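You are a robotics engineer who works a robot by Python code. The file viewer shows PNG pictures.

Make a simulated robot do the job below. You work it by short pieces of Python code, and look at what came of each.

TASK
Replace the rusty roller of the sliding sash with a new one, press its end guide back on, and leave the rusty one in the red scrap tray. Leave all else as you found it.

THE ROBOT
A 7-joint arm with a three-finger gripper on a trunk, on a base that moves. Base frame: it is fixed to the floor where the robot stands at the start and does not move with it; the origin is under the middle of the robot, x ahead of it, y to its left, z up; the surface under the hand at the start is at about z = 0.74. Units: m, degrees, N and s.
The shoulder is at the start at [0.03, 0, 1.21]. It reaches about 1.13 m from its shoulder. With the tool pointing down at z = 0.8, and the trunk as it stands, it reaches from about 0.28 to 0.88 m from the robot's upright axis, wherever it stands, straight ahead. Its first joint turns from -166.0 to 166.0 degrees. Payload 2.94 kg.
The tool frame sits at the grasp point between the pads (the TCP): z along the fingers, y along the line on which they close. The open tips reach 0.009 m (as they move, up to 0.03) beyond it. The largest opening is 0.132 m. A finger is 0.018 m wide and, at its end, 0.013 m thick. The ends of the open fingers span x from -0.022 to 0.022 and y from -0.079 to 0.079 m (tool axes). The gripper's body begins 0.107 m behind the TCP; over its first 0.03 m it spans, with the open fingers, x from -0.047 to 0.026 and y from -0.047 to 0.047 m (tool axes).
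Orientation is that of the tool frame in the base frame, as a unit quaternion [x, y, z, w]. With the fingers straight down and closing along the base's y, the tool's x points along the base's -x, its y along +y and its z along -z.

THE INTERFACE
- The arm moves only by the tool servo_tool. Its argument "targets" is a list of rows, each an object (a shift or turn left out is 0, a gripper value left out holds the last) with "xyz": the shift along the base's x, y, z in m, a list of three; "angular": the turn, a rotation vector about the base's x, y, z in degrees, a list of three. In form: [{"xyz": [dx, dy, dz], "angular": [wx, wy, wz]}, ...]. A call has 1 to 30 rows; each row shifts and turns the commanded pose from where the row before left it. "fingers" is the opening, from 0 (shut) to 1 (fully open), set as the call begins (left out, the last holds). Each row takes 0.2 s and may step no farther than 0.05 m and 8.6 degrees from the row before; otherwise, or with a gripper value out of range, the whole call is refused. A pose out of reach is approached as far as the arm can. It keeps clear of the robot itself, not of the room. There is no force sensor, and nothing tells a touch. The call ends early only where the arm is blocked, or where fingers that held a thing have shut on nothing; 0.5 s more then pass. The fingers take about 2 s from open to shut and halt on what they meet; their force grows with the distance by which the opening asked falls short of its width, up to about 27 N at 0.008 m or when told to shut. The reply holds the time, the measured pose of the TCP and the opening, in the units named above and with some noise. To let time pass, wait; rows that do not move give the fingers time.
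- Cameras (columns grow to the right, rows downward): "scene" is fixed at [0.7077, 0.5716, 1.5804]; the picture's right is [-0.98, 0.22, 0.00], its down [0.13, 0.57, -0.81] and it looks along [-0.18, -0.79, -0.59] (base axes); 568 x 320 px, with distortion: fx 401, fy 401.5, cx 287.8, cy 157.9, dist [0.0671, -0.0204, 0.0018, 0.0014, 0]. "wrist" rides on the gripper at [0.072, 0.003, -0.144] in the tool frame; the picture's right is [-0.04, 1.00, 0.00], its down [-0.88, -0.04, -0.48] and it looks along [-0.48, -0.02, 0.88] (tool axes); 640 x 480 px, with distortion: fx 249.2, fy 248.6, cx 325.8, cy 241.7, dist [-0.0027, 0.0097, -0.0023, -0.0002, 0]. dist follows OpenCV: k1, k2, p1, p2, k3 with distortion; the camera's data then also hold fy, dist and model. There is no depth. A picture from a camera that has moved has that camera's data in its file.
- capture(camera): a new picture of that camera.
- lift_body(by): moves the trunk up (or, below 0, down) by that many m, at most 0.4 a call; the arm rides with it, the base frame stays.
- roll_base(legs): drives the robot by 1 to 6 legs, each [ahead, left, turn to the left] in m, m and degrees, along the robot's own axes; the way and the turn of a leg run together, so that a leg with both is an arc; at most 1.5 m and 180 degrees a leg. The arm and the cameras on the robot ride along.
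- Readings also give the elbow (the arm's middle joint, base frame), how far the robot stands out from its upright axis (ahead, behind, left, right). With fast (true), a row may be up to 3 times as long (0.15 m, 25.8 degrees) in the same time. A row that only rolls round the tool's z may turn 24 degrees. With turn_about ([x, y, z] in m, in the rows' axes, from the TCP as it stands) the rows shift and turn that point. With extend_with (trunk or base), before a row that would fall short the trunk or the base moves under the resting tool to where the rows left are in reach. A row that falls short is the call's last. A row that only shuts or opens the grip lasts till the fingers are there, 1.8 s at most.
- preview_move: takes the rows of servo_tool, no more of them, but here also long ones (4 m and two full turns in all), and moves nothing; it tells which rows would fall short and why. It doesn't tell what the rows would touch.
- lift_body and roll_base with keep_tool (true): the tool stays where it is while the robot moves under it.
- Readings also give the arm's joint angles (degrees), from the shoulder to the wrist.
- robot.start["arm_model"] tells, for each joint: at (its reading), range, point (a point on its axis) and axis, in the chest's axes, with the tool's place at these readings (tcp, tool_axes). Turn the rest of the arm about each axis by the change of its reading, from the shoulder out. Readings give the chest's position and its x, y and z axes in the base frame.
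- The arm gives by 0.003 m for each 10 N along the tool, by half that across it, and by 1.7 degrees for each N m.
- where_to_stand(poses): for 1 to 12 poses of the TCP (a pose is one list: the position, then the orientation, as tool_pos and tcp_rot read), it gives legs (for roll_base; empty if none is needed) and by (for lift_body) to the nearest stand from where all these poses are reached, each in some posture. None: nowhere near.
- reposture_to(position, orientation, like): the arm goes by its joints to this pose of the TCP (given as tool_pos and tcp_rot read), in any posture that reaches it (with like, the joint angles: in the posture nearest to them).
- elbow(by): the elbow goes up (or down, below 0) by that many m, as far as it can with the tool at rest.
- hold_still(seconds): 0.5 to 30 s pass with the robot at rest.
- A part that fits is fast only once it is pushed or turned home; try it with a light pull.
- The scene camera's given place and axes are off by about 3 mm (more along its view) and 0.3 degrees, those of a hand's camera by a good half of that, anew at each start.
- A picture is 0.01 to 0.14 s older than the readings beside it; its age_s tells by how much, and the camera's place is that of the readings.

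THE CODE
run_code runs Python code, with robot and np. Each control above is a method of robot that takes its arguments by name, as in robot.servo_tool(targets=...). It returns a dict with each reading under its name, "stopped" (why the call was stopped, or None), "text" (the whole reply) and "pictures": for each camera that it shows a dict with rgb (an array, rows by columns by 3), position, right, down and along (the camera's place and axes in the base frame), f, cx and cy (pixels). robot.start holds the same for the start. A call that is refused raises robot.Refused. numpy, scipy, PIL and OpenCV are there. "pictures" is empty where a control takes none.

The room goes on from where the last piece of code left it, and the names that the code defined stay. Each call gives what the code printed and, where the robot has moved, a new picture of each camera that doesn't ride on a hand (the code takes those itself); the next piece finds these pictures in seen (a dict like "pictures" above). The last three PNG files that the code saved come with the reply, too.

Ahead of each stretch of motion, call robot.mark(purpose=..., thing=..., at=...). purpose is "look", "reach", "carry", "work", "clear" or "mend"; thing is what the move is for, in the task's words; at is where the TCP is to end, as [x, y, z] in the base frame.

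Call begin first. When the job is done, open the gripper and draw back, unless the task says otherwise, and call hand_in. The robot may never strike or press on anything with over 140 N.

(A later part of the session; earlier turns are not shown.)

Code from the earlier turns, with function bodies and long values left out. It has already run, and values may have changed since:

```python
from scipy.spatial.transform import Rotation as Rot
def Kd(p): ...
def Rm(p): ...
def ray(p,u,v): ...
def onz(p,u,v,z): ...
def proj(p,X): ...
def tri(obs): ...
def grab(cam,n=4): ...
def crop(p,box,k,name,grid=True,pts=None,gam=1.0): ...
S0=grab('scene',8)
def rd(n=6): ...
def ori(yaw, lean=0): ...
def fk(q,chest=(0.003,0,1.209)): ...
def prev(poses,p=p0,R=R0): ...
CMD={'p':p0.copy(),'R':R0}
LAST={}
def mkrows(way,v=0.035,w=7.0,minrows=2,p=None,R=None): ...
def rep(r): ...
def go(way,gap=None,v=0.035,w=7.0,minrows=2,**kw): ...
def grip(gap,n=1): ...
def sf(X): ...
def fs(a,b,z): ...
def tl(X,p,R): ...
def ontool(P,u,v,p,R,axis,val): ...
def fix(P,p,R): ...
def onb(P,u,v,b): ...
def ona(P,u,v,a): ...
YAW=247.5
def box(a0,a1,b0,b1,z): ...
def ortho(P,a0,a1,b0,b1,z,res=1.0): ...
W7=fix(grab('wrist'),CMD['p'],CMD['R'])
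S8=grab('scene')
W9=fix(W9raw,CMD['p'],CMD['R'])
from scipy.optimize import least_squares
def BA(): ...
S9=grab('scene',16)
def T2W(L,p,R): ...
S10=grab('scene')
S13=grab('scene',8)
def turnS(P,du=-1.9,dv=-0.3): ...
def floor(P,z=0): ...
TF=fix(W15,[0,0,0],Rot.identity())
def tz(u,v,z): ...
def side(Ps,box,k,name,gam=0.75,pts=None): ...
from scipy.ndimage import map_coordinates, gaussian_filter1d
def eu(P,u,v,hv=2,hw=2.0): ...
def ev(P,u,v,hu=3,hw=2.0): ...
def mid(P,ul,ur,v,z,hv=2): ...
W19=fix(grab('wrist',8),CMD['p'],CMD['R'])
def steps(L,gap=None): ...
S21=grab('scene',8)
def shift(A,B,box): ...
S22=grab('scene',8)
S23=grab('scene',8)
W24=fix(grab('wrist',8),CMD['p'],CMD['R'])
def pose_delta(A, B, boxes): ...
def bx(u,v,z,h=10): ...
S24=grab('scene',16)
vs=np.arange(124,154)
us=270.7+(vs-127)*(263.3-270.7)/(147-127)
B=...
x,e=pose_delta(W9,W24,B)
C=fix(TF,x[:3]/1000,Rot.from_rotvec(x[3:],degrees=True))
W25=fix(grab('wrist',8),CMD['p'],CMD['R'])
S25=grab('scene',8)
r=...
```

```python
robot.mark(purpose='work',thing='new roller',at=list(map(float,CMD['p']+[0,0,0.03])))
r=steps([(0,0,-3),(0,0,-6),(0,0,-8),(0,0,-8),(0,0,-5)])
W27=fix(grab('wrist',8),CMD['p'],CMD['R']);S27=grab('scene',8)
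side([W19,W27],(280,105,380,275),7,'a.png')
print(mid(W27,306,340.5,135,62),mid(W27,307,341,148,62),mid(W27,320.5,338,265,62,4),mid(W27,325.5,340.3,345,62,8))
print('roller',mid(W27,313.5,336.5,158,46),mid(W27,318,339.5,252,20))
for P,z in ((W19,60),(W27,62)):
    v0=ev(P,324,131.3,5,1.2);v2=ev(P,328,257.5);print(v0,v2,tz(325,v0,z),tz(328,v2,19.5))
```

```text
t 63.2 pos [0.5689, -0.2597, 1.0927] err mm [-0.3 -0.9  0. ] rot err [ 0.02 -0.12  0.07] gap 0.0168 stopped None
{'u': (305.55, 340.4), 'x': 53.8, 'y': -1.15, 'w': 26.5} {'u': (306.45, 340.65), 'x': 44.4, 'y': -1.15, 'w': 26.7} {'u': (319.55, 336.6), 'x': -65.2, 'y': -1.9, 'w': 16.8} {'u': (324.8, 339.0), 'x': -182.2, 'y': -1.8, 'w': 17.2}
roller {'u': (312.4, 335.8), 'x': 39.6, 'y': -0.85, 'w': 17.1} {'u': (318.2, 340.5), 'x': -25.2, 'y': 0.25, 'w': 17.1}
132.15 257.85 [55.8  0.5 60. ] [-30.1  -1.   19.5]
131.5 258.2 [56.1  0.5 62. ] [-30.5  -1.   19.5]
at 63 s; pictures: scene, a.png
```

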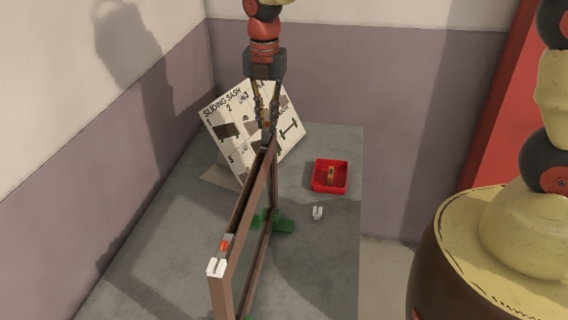

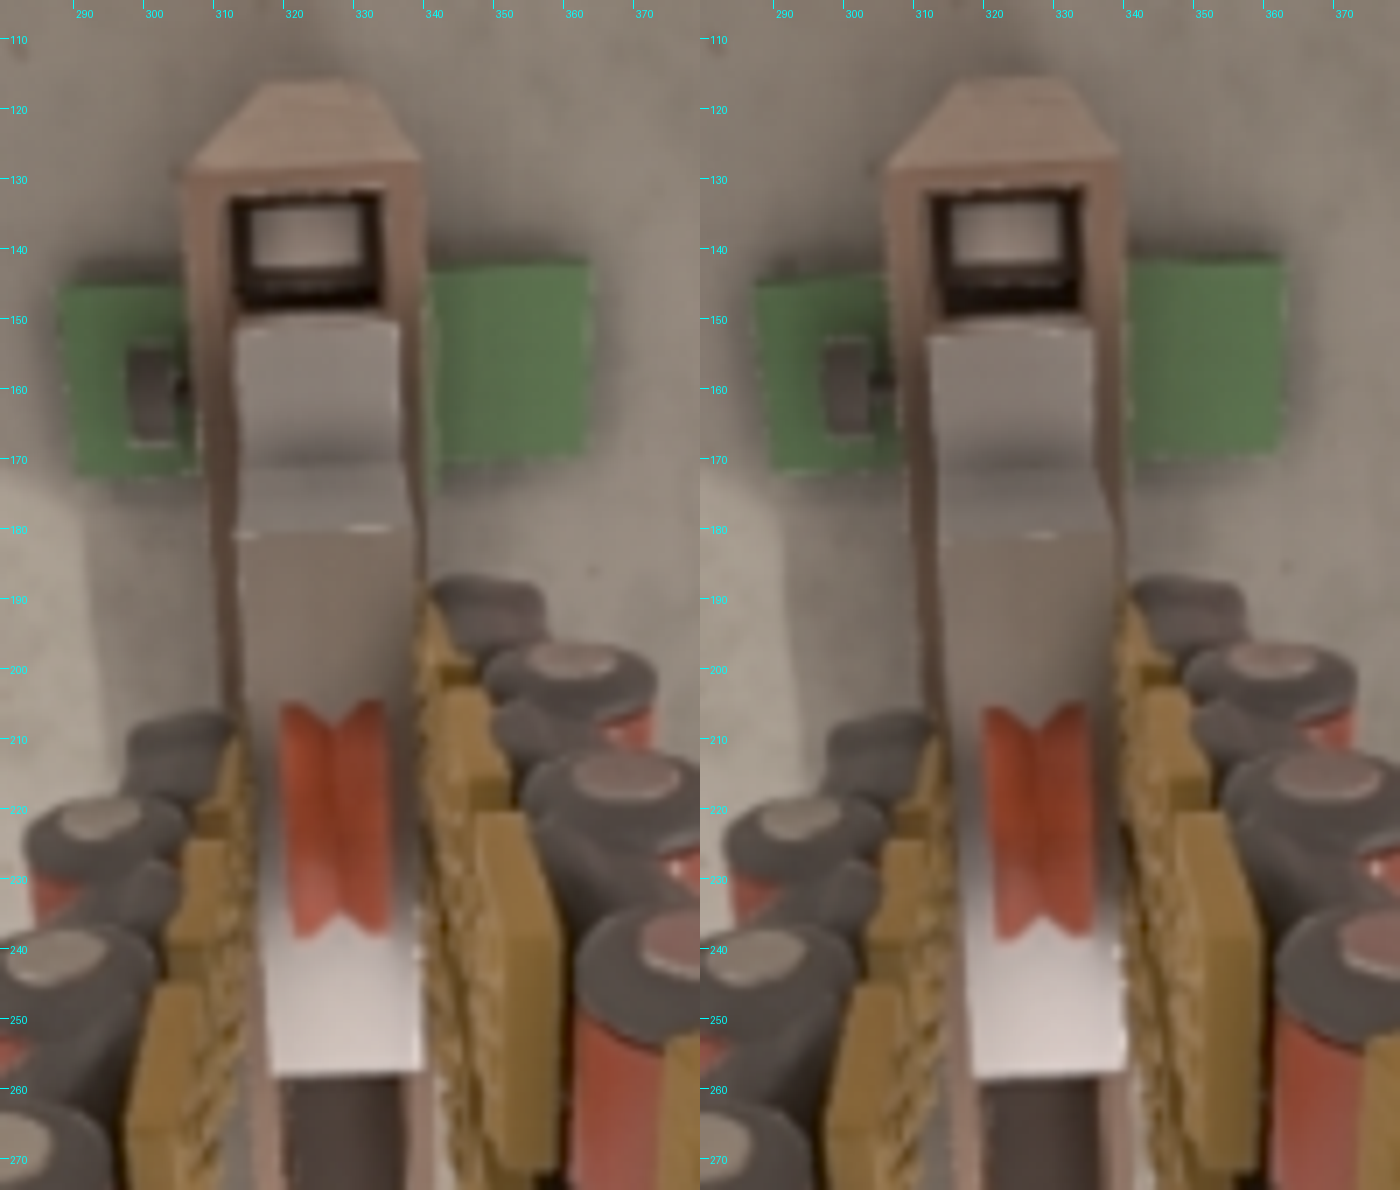

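```python
robot.mark(purpose='work',thing='new roller',at=[0.570,-0.2595,1.059])
T=CMD['p']+CMD['R'].apply([0,-0.0018,0.003]); Q=CMD['R']*Rot.from_rotvec([-1.5,0,0.5],degrees=True)
r=go([(T,Q)],v=0.007)
W28=fix(grab('wrist',8),CMD['p'],CMD['R'])
side([W27,W28],(280,105,380,275),7,'a.png')
print(mid(W28,306,340.5,135,59),mid(W28,307,341,148,59),mid(W28,320.5,338,265,59,4),mid(W28,325.5,340.3,345,59,8))
print('roller',mid(W28,313.5,336.5,158,46),mid(W28,318,339.5,252,20))
for P,z in ((W28,59),):
    v0=ev(P,324,131.7,5,1.2);v2=ev(P,328,257.5);print(v0,v2,tz(325,v0,z),tz(328,v2,19.5))
```

```text
t 64.1 pos [0.5704, -0.2597, 1.0886] err mm [-0.4 -0.2 -1.1] rot err [ 0.08 -0.4  -0.1 ] gap 0.0168 stopped None
{'u': (305.9, 340.75), 'x': 54.0, 'y': -0.85, 'w': 26.1} {'u': (306.4, 340.45), 'x': 44.8, 'y': -1.2, 'w': 26.2} {'u': (321.1, 339.2), 'x': -63.2, 'y': 0.15, 'w': 17.7} {'u': (327.25, 341.0), 'x': -178.6, 'y': 0.9, 'w': 16.4}
roller {'u': (312.4, 335.75), 'x': 39.6, 'y': -0.85, 'w': 17.1} {'u': (318.2, 340.5), 'x': -25.2, 'y': 0.25, 'w': 17.1}
131.35 258.2 [56.4  0.5 59. ] [-30.5  -1.   19.5]
at 64 s; pictures: scene, a.png
```

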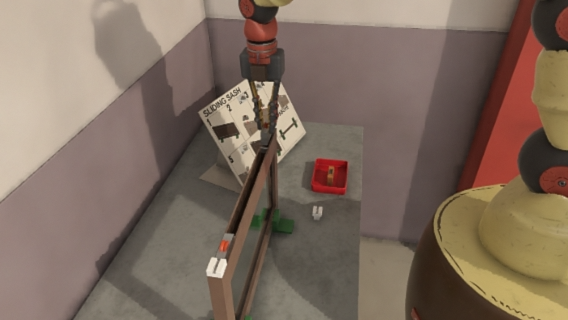

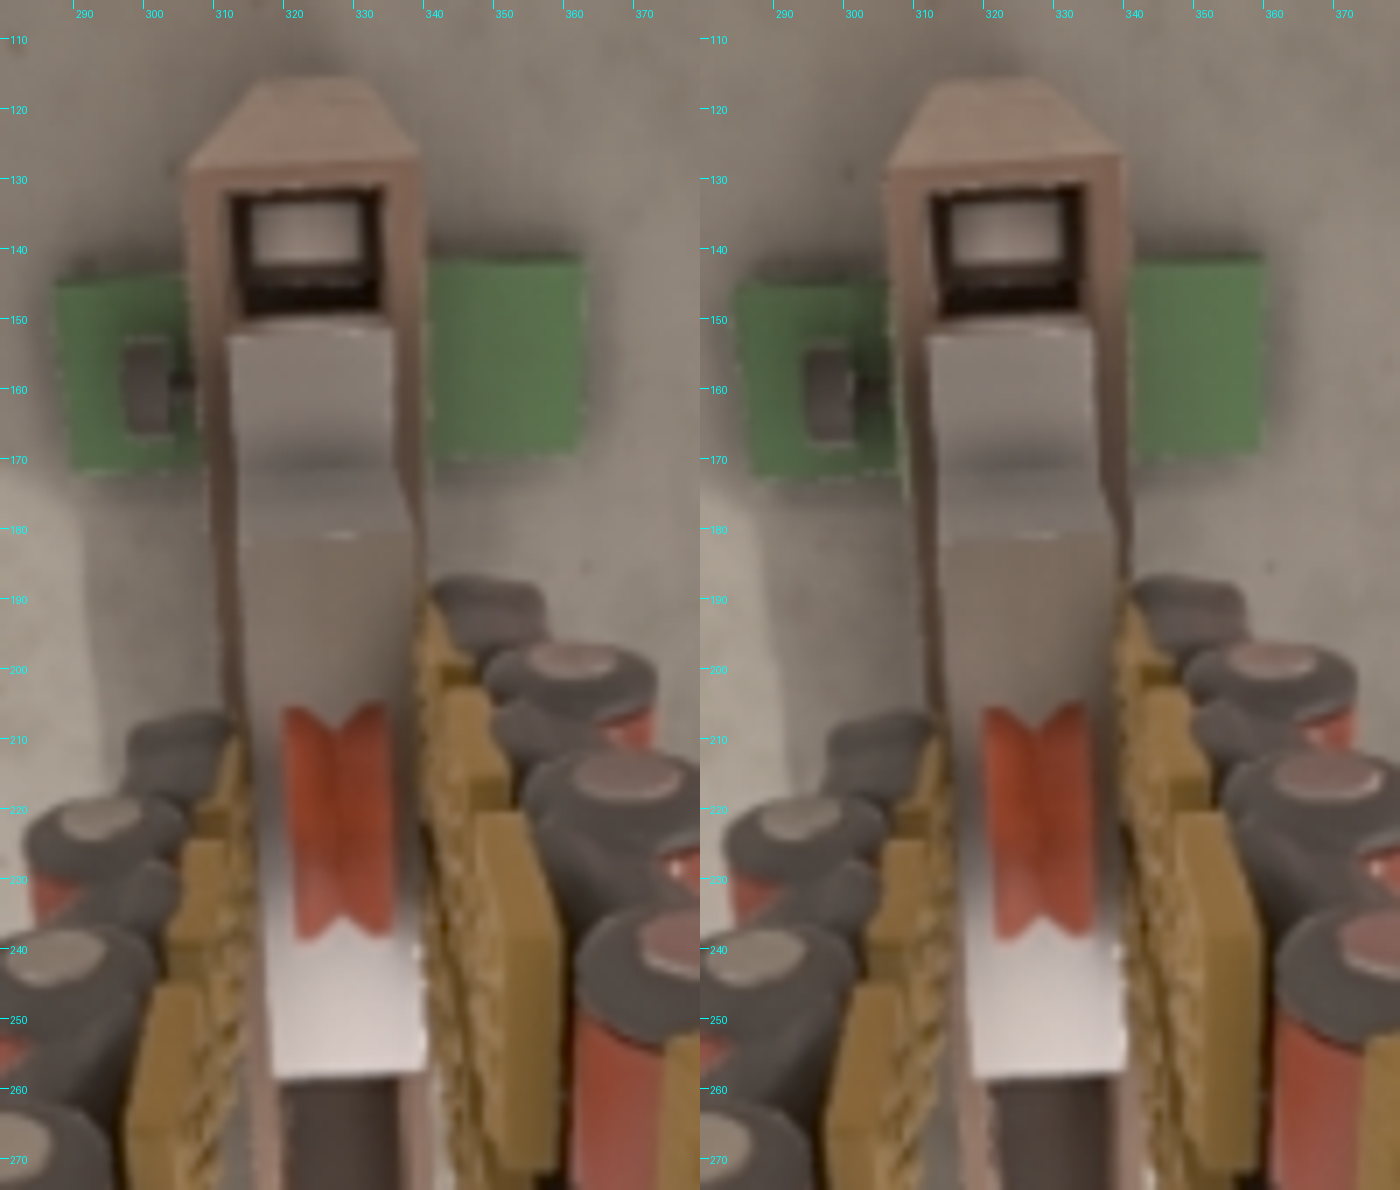

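```python
r=steps([(0.4,0.3,1.5),(0,0,3),(0,0,3.5),(0,0,4),(0,0,4),(0,0,4),(0,0,4),(0,0,3),(0,0,2)])
W29=fix(grab('wrist',6),CMD['p'],CMD['R']);S29=grab('scene',6);z29=CMD['p'][2]
g=shift(W28,W29,(316,198,338,244));print('in grip',g)
if r['tool_pos'][2]<1.0625 and abs(g).max()<0.5:
    r=steps([(0,0,3),(0,0,3),(0,0,3),(0,0,2),(0,0,1.5),(0,0,0),(0,0,0)])
    W30=fix(grab('wrist',6),CMD['p'],CMD['R']);S30=grab('scene',6)
    print('body',shift(S29,S30,(242,48,290,84)),'wheel',shift(S29,S30,(263,131,268,140)),pose_delta(W29,W30,B[:-2]),'in grip',shift(W29,W30,(316,198,338,244)))
    side([W29,W30],(280,105,380,275),7,'a.png');side([S22,S30],(245,105,290,160),14,'c.png')
else: side([W28,W29],(280,105,380,275),7,'a.png')
```

```text
t 66.1 pos [0.5713, -0.2607, 1.0611] err mm [ 0.9 -1.   0.4] rot err [ 0.05 -0.14 -0.1 ] gap 0.0168 stopped None
in grip [0.33 0.04]
t 67.6 pos [0.5711, -0.2602, 1.0594] err mm [ 0.7 -0.5 11.2] rot err [-0.04 -0.2   0.06] gap 0.0168 stopped None
body [0.   0.91] wheel [-0.06  0.63] (array([-0.33, -0.37,  1.87,  0.15,  0.08, -0.04]), np.float64(0.12)) in grip [-0.02  0.09]
at 68 s; pictures: scene, a.png, c.png
```

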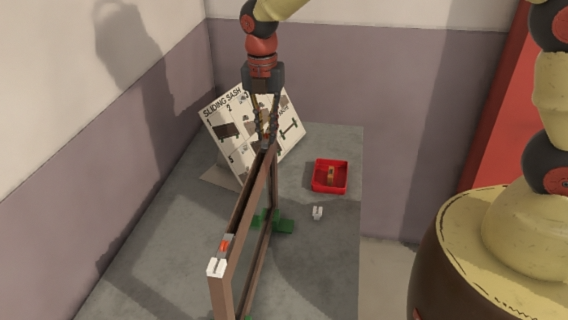

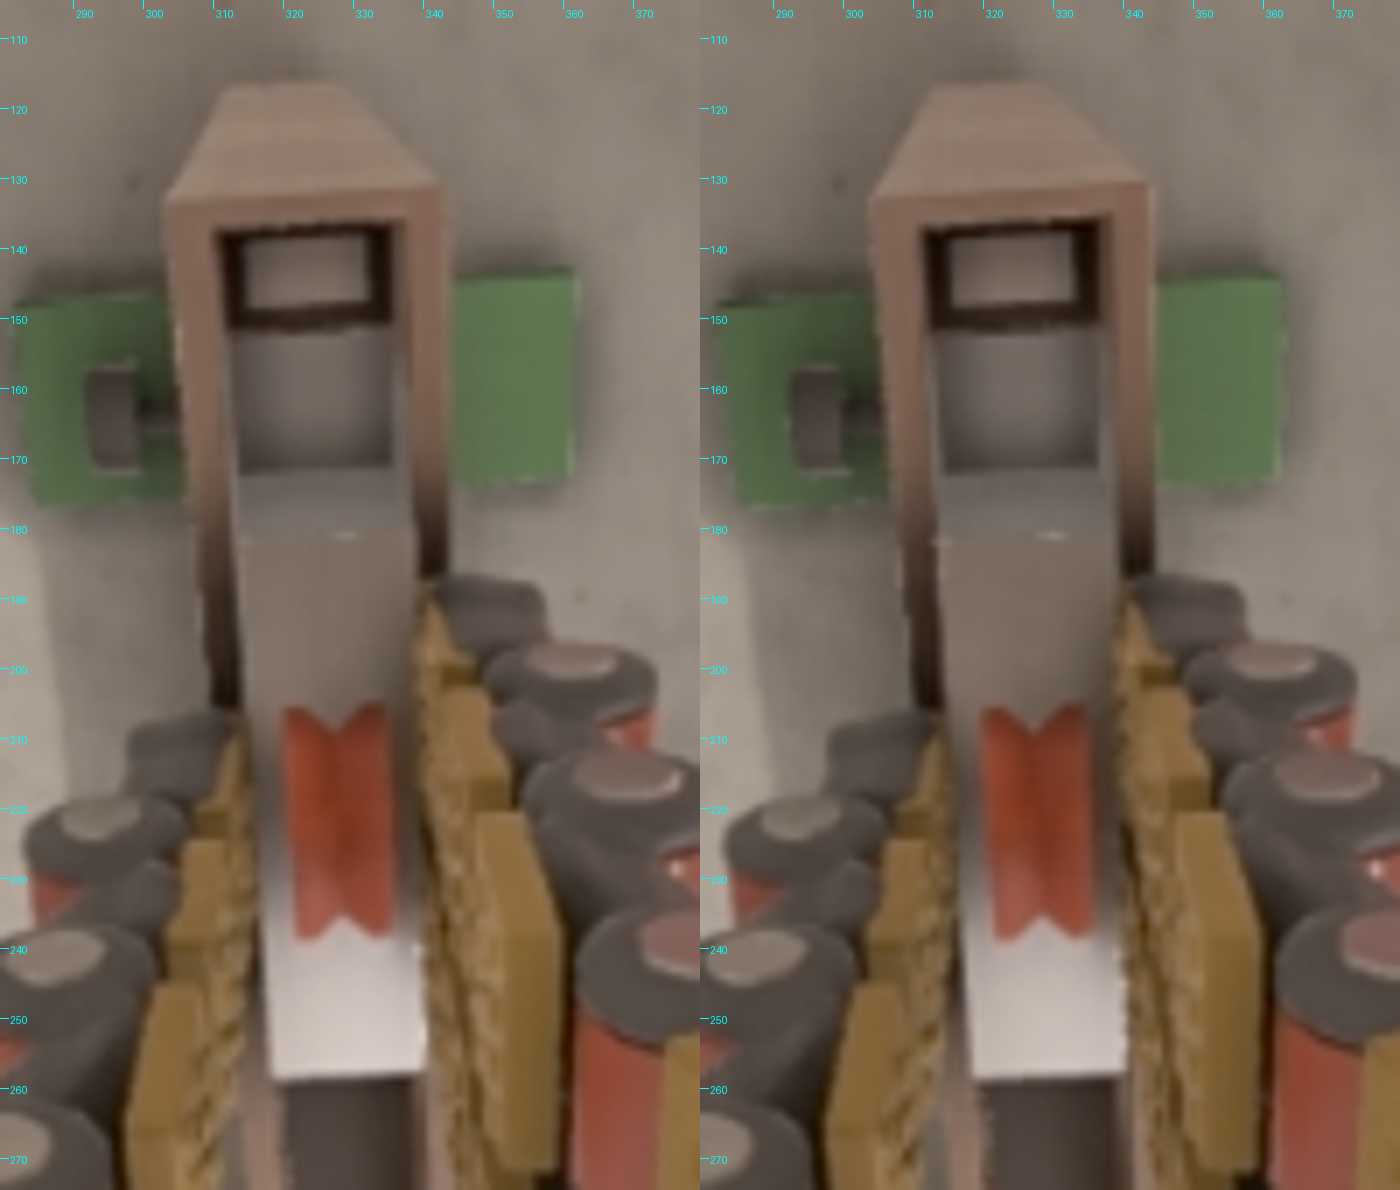

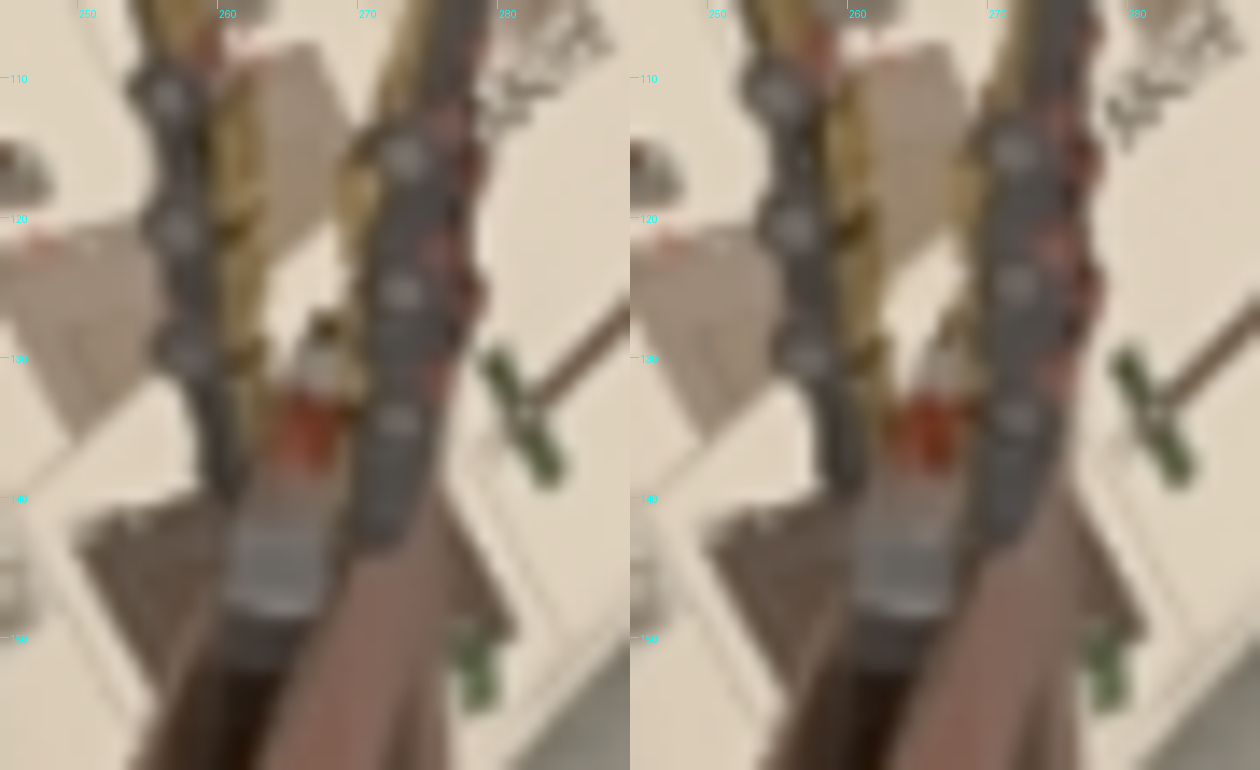

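```python
r=steps([(0,0,-4),(0,0,-4),(0,0,-3),(0,0,-2),(0,0,-0.5)])
W31=fix(grab('wrist',6),CMD['p'],CMD['R']);S31=grab('scene',6)
for A,WA in ((S30,W30),(S29,W29)): print('body',shift(A,S31,(242,48,290,84)),'wheel',shift(A,S31,(263,131,268,140)),pose_delta(WA,W31,B[:-2]),'in grip',shift(WA,W31,(316,198,338,244)))
print('sash',[shift(A,S30,(262,150,280,215)) for A in (S29,S31)],[shift(A,S30,(200,228,240,282)) for A in (S0,S29,S31)],shift(S0,S31,(272,204,298,238)))
side([W30,W31],(280,105,380,275),7,'a.png')
```

```text
t 68.8 pos [0.5703, -0.2615, 1.0614] err mm [-0.1 -1.8 -0.3] rot err [-0.14 -0.27 -0.1 ] gap 0.0168 stopped None
body [ 0.14 -0.86] wheel [-0.03 -0.56] (array([ 0.08,  0.12, -1.94,  0.04, -0.  ,  0.11]), np.float64(0.13)) in grip [-0.03  0.01]
body [0.11 0.05] wheel [-0.13  0.13] (array([-0.22, -0.25, -0.17,  0.18,  0.07,  0.07]), np.float64(0.1)) in grip [-0.06  0.1 ]
sash [array([ 0.  , -0.01]), array([-0.  , -0.01])] [array([-0.  ,  0.02]), array([-0.,  0.]), array([-0.,  0.])] [-0.04  0.52]
at 69 s; pictures: scene, a.png
```

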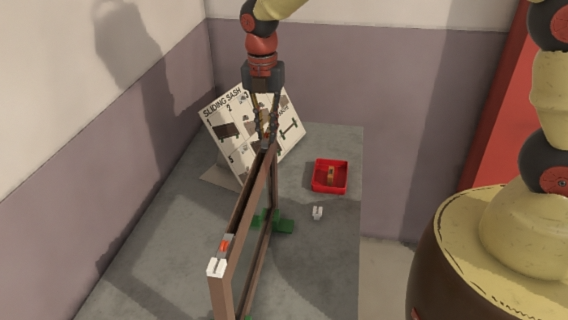

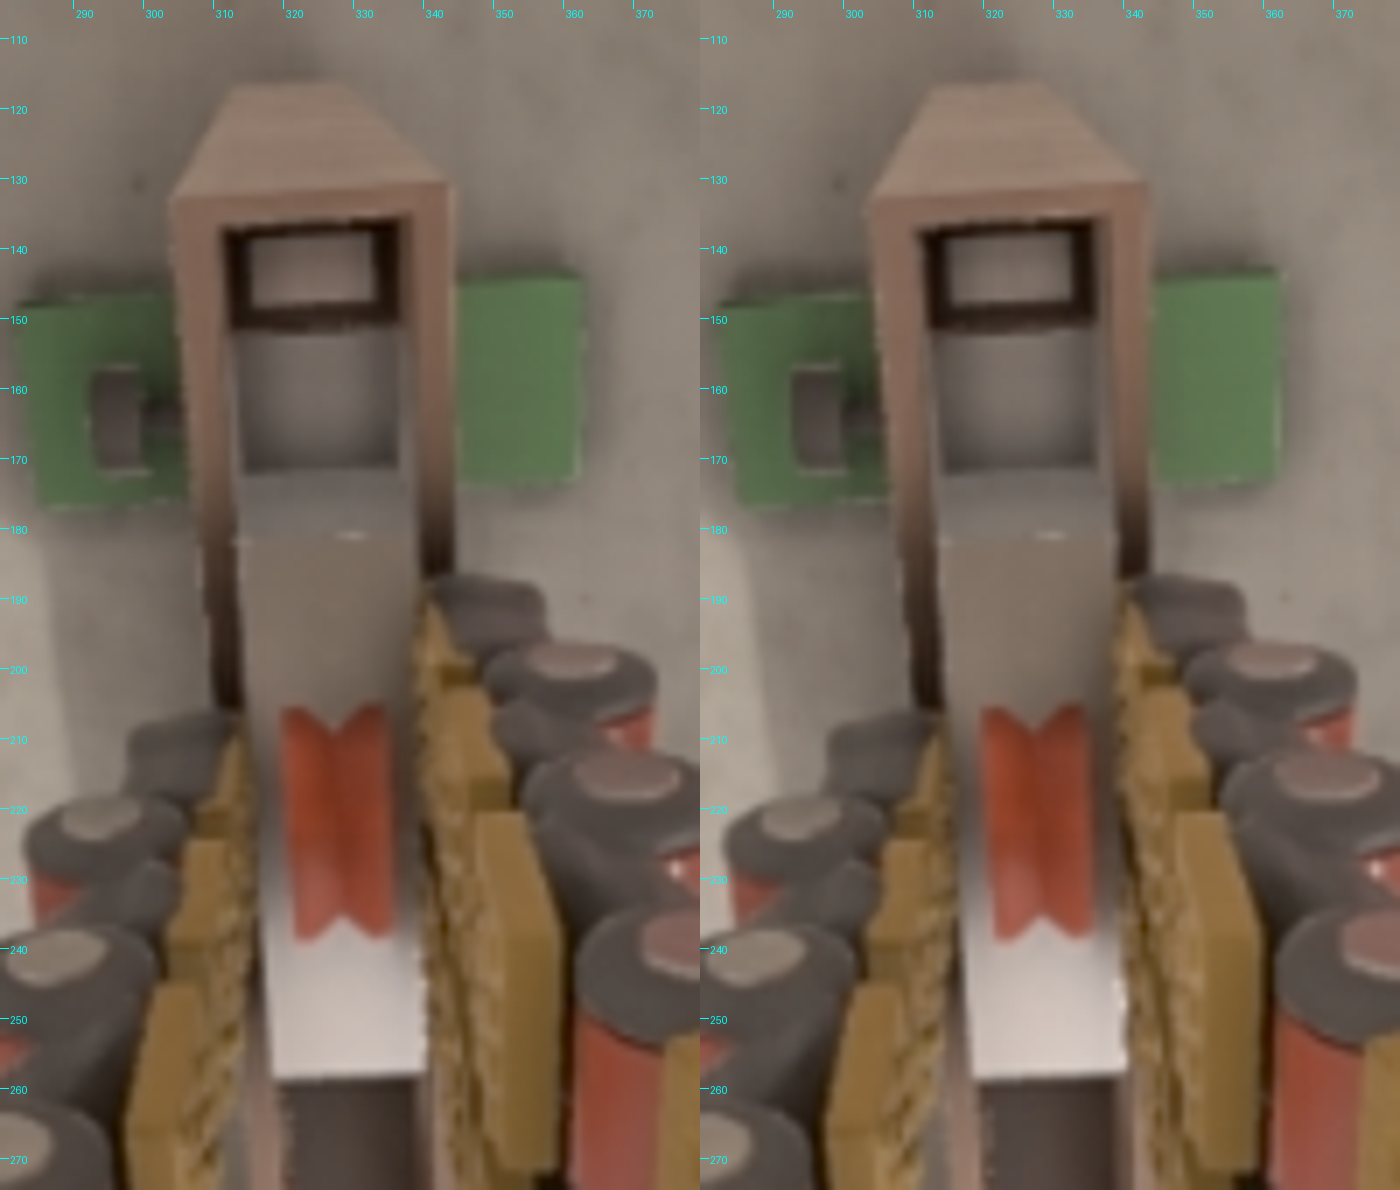

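```python
robot.mark(purpose='work',thing='new roller',at=[0.5705,-0.2605,1.062])
r=steps([(0,0,0),(0,0,0),(0,0,-0.7),(0,0,-0.9)],gap=0.023)
W32=fix(grab('wrist',6),CMD['p'],CMD['R']);S32=grab('scene',6)
r=grip(0.0)
W33=fix(grab('wrist',6),CMD['p'],CMD['R']);S33=grab('scene',6);z33=CMD['p'][2]
r=steps([(0,0,2),(0,0,3),(0,0,3),(0,0,2),(0,0,1),(0,0,0)])
W34=fix(grab('wrist',6),CMD['p'],CMD['R']);S34=grab('scene',6)
for n,(A,WA,C_,WC) in {'31-32':(S31,W31,S32,W32),'32-33':(S32,W32,S33,W33),'33-34':(S33,W33,S34,W34),'30-34':(S30,W30,S34,W34)}.items(): print(n,'body',shift(A,C_,(242,48,290,84)),pose_delta(WA,WC,B[:-2]),'in grip',shift(WA,WC,(319,198,336,244)))
side([W32,W33,W34],(290,115,365,275),6,'a.png');side([S30,S32,S34],(250,120,285,155),14,'c.png')
```

```text
t 70.4 pos [0.57, -0.2608, 1.063] err mm [-0.4 -1.1 -0.3] rot err [ 0.02 -0.3  -0.1 ] gap 0.0233 stopped None
t 71.4 pos [0.5703, -0.2608, 1.0625] err mm [-0.1 -1.1 -0.8] rot err [-0.01 -0.05 -0.1 ] gap 0.0168 stopped None
t 72.7 pos [0.5717, -0.2601, 1.063] err mm [ 1.3 -0.4 10.7] rot err [-0.01 -0.05 -0.1 ] gap 0.0168 stopped None
31-32 body [-0.01 -0.89] (array([-0.34,  0.42, -2.35, -0.03, -0.03,  0.03]), np.float64(0.13)) in grip [-0.61 -3.04]
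32-33 body [-0.02 -0.01] (array([ 0.23,  0.24, -0.15, -0.14, -0.05,  0.02]), np.float64(0.13)) in grip [0.16 0.43]
33-34 body [-0.35  0.18] (array([-0.05, -0.63,  0.32,  0.  ,  0.1 ,  0.01]), np.float64(0.17)) in grip [-0.09  0.13]
30-34 body [-0.23 -1.58] (array([-0.09,  0.14, -4.07, -0.15,  0.03,  0.16]), np.float64(0.08)) in grip [-0.11 -2.6 ]
at 73 s; pictures: scene, a.png, c.png
```

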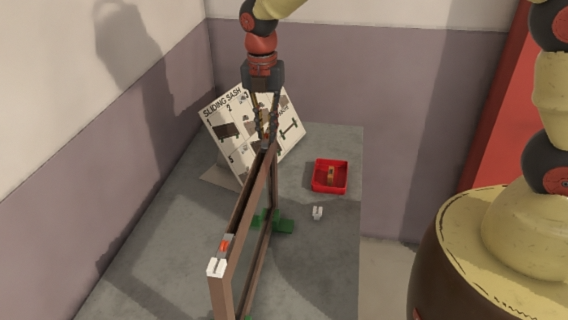

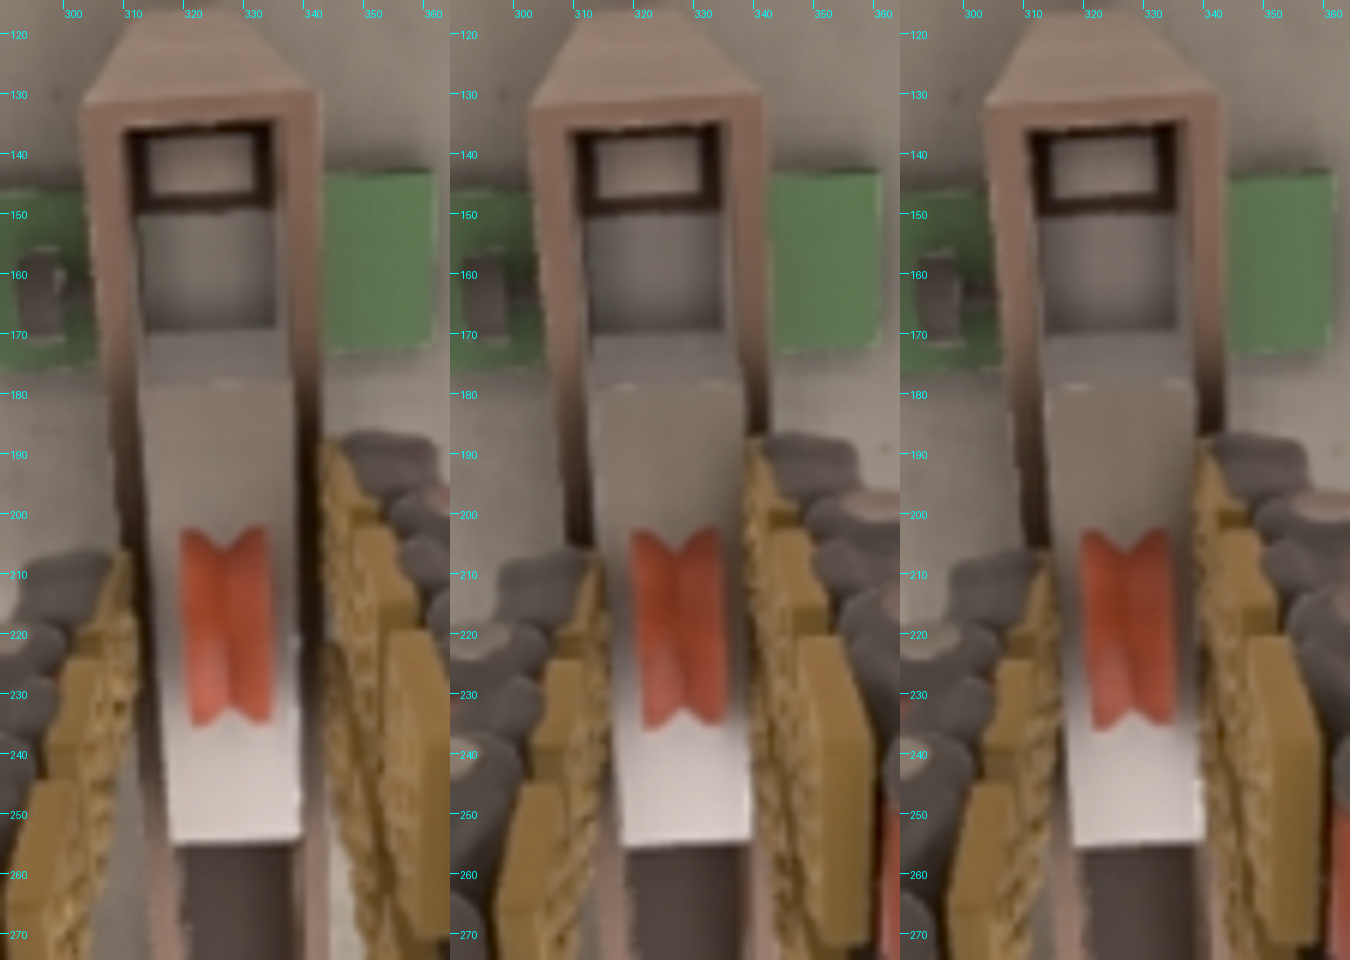

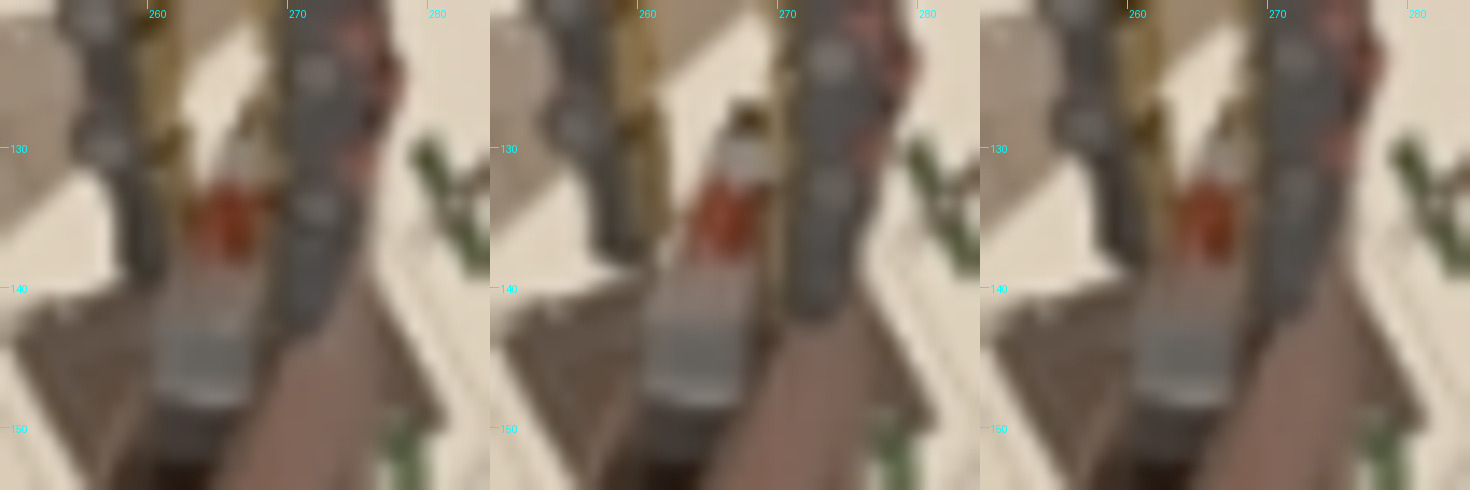

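```python
r=steps([(0,0,-4),(0,0,-4),(0,0,-2.7),(0,0,-1.5)])
W35=fix(grab('wrist',6),CMD['p'],CMD['R']);S35=grab('scene',6)
for n,(A,WA,C_,WC) in {'34-35':(S34,W34,S35,W35),'33-35':(S33,W33,S35,W35)}.items(): print(n,'body',shift(A,C_,(242,48,290,84)),pose_delta(WA,WC,B[:-2]),'in grip',shift(WA,WC,(319,198,336,244)))
```

```text
t 73.9 pos [0.5709, -0.2596, 1.0645] err mm [0.5 0.1 0. ] rot err [ 0.11 -0.24 -0.1 ] gap 0.0168 stopped None
34-35 body [ 0.25 -0.28] (array([-1.  ,  0.37, -0.86,  0.03, -0.11, -0.05]), np.float64(0.09)) in grip [-0.01 -0.  ]
33-35 body [-0.13 -0.09] (array([-1.04, -0.24, -0.56,  0.02, -0.01, -0.05]), np.float64(0.22)) in grip [-0.1   0.12]
at 74 s; pictures: scene
```

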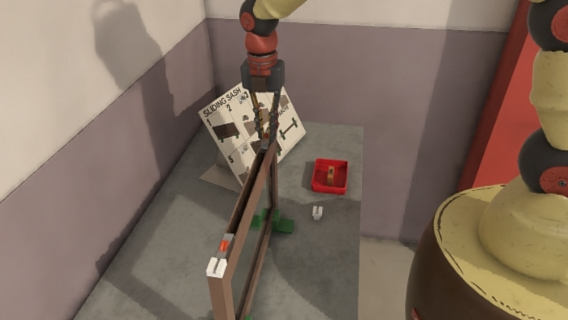

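```python
r=steps([(0,0,1.2),(0,0,0.8)])
robot.mark(purpose='clear',thing='new roller',at=list(map(float,CMD['p'])))
r=grip(0.045)
W36=fix(grab('wrist',6),CMD['p'],CMD['R']);S36=grab('scene',6)
GT=np.array([0.4301,-0.2503,0.786])
robot.mark(purpose='reach',thing='end guide',at=list(map(float,GT)))
r=go([(fs(44,-5,1095),None),(fs(30,-70,1100),None),(fs(8,-128,1035),None),(fs(1,-134,930),ori(YAW-0.1)),(GT+[0,0,0.025],None)],v=0.04)
W37=fix(grab('wrist',6),CMD['p'],CMD['R']);S37=grab('scene',12)
side([W9,W36],(290,115,365,275),6,'a.png');side([S8,S37],(250,120,285,155),18,'c.png');side([W7,W37],(280,170,380,260),7,'b.png')
```

```text
t 74.5 pos [0.5717, -0.2593, 1.0628] err mm [1.3 0.4 0.3] rot err [ 0.05 -0.14 -0.1 ] gap 0.0168 stopped None
t 75.7 pos [0.571, -0.259, 1.0622] err mm [ 0.6  0.7 -0.3] rot err [ 0.21 -0.17 -0.1 ] gap 0.0451 stopped None
t 78.9 pos [0.4303, -0.2495, 0.8112] err mm [0.2 0.8 0.2] rot err [-0.16  0.03 -0.4 ] gap 0.0451 stopped None
at 79 s; pictures: scene, a.png, c.png, b.png
```

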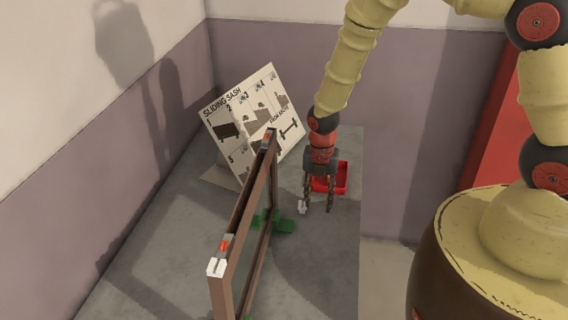

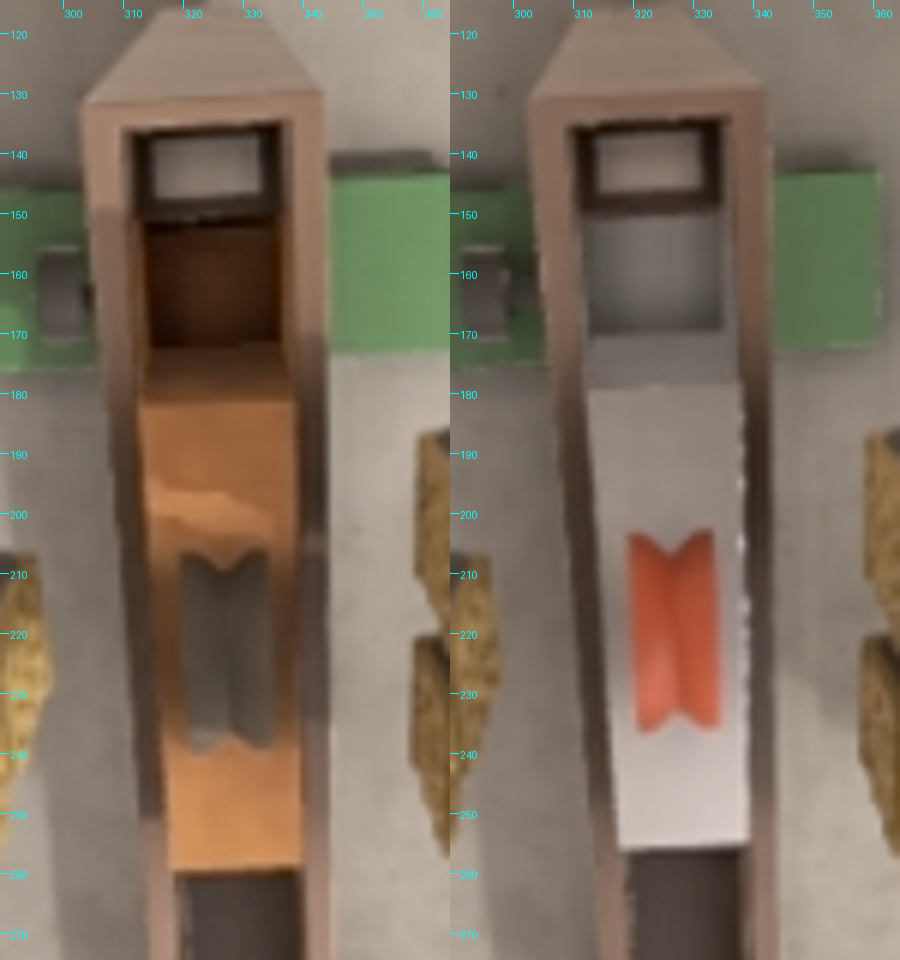

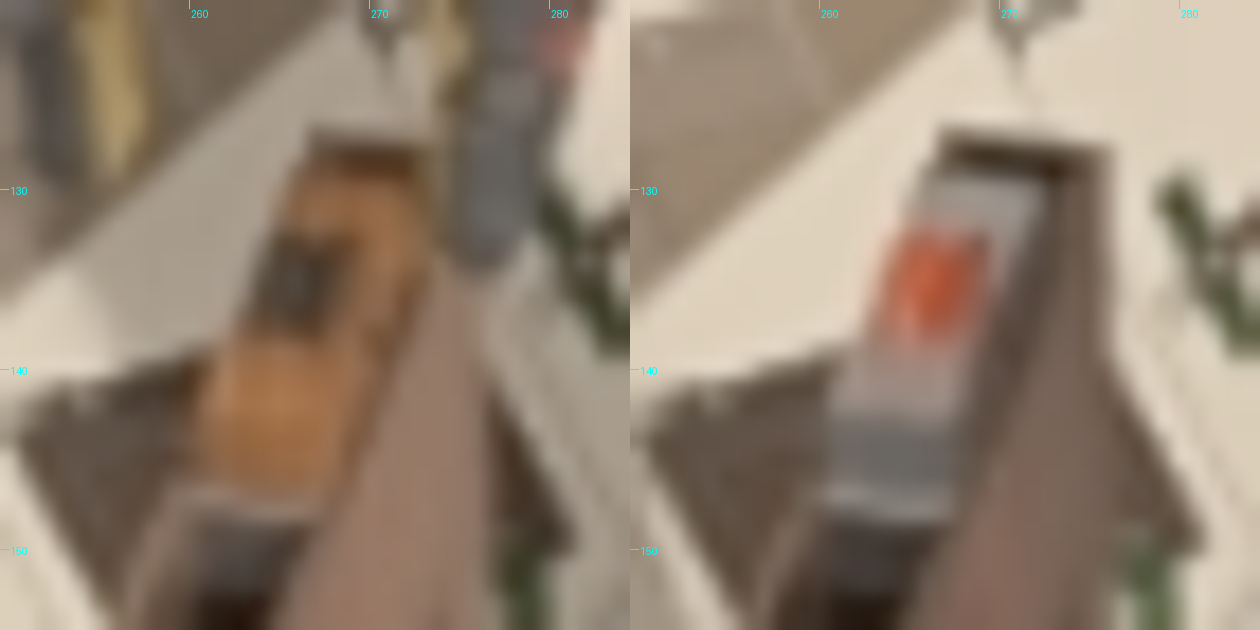

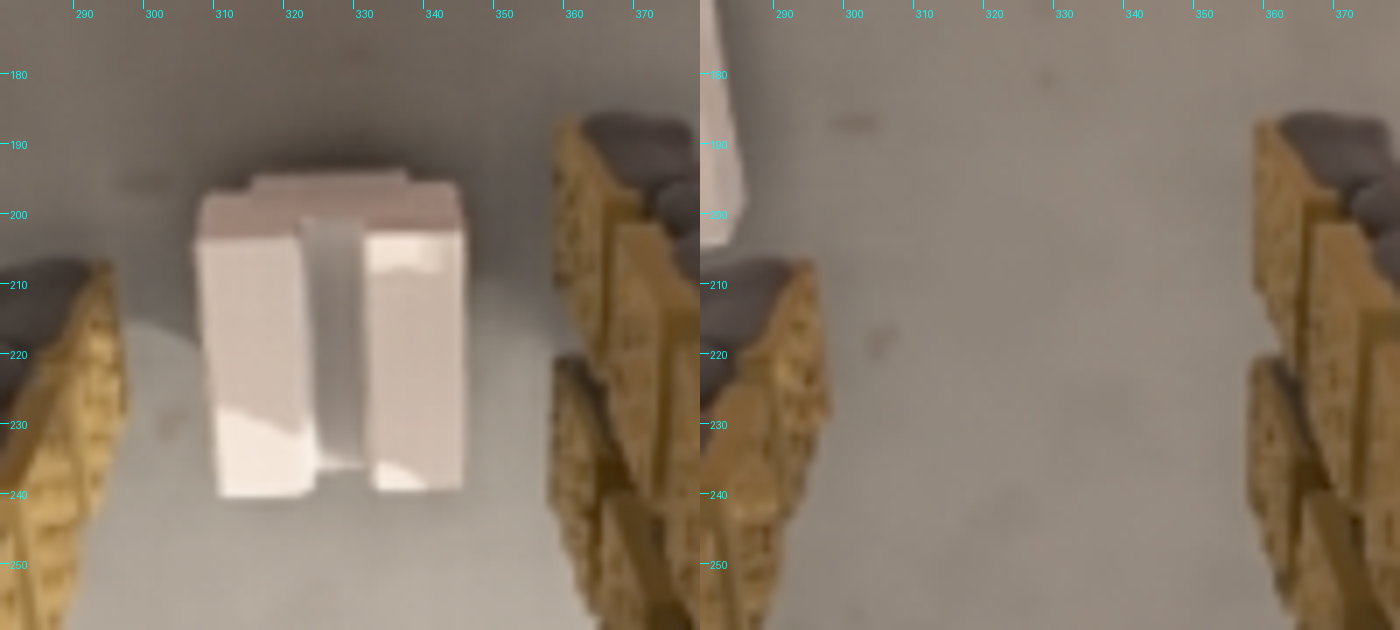

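```python
side([S13,S35,S36,S37],(285,190,335,235),7,'a.png')
crop(W37,(0,0,640,480),2,'b.png',gam=0.8);crop(W37,(230,150,310,230),12,'c.png',gam=0.8)
print(LAST['text'])
```

```text
time: 78.9
tool_pos: [0.4303, -0.2495, 0.8112]
tcp_rot: [-0.552, 0.834, -0.001, -0.001]
finger_gap: 0.0451
joint angles: [59.2, 24.7, 43.4, 92.6, 0.0, 19.1, -126.2]
elbow: [0.3361, -0.0958, 1.4572]
joints allow a turn about the tool's z of: [300.0, -40.0]
trunk travel left (down, up): [-0.273, 0.267]
robot x, y, heading: [0.1376, 0.1747, 0.1]
stands out: [0.346, 0.302, 0.27, 0.518]
chest position: [0.1475, 0.1739, 1.2088]
chest axes: [[1.0, 0.0005, -0.0028], [-0.0004, 1.0, 0.003], [0.0028, -0.0029, 1.0]]
at 79 s; pictures: a.png, b.png, c.png
```

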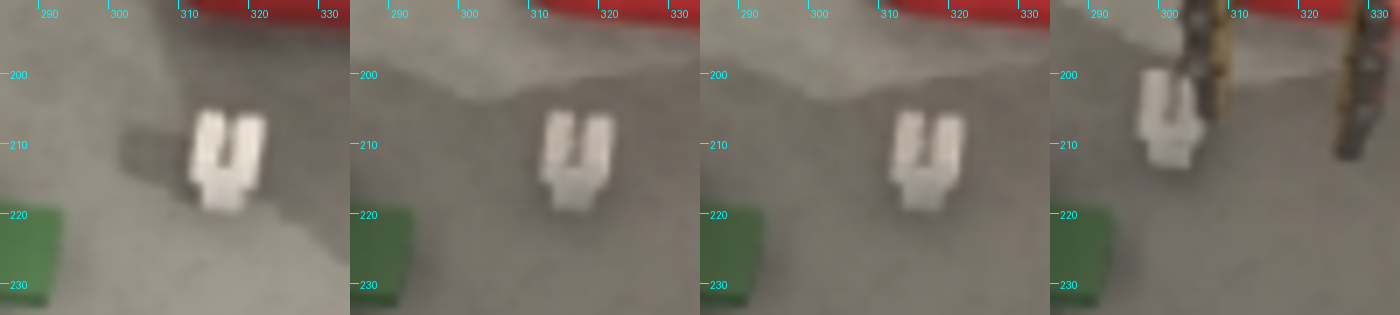

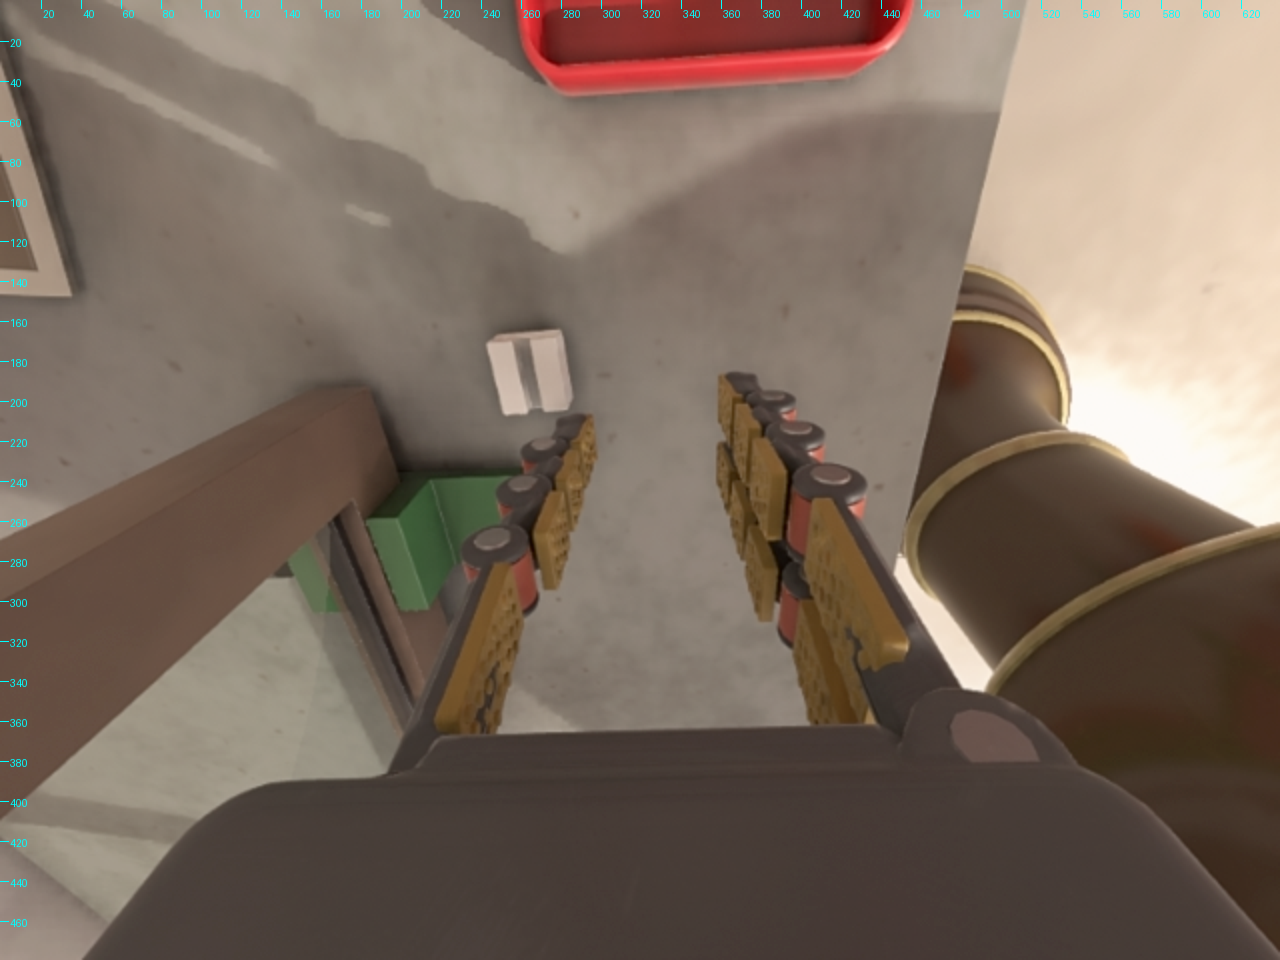

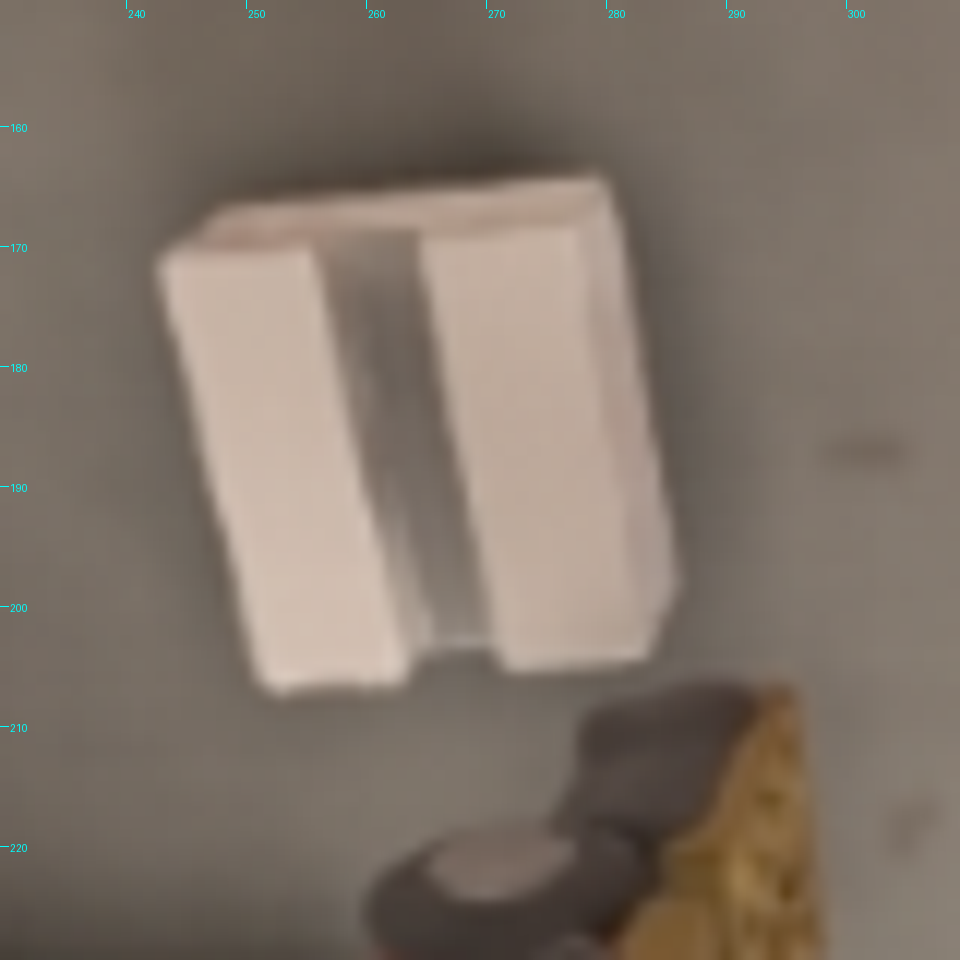

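```python
def gpose(c,z):
    P=np.array([tz(*uv,z) for uv in c]); d=(P[0]+P[1]-P[2]-P[3])/2; e=(P[1]+P[2]-P[0]-P[3])/2
    return P.mean(0),np.degrees(np.arctan2(d[1],d[0])),np.degrees(np.arctan2(-e[0],e[1])),np.linalg.norm(d),np.linalg.norm(e)
GREF=[(307.7,203.2),(345.6,202),(345.4,238.4),(311,239.7)]
print('ref',gpose(GREF,17.5))
g=gpose([(242.6,170.8),(277.8,168.4),(283.3,204.5),(251.3,207.3)],42.5);print(g)
dx=g[0]-gpose(GREF,17.5)[0]
T=CMD['p']+CMD['R'].apply([dx[0]/1000,dx[1]/1000,0]); Q=CMD['R']*Rot.from_euler('z',(g[1]+g[2])/2,degrees=True)
print(sf(T))
robot.mark(purpose='reach',thing='end guide',at=list(map(float,T-[0,0,0.024])))
r=go([((T+CMD['p'])/2+[0,0,0.002],None),(T-[0,0,0.003],Q)],v=0.02)
W38=fix(grab('wrist',6),CMD['p'],CMD['R'])
side([W7,W38],(280,170,380,260),7,'b.png')
```

```text
ref (array([ 1.375, -0.175, 17.5  ]), np.float64(0.10213140611228955), np.float64(0.33769223620856886), np.float64(28.05004456324446), np.float64(25.45044203938313))
(array([ 19.95 , -47.725,  42.5  ]), np.float64(-1.7264777202261952), np.float64(-2.2153664975029734), np.float64(28.212807375374748), np.float64(25.869335128680834))
[-17.9 -86.8 811. ]
t 80.3 pos [0.4655, -0.2855, 0.8086] err mm [-1.4  0.2  0.6] rot err [ 0.17 -0.44 -0.31] gap 0.0451 stopped None
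at 80 s; pictures: scene, b.png
```

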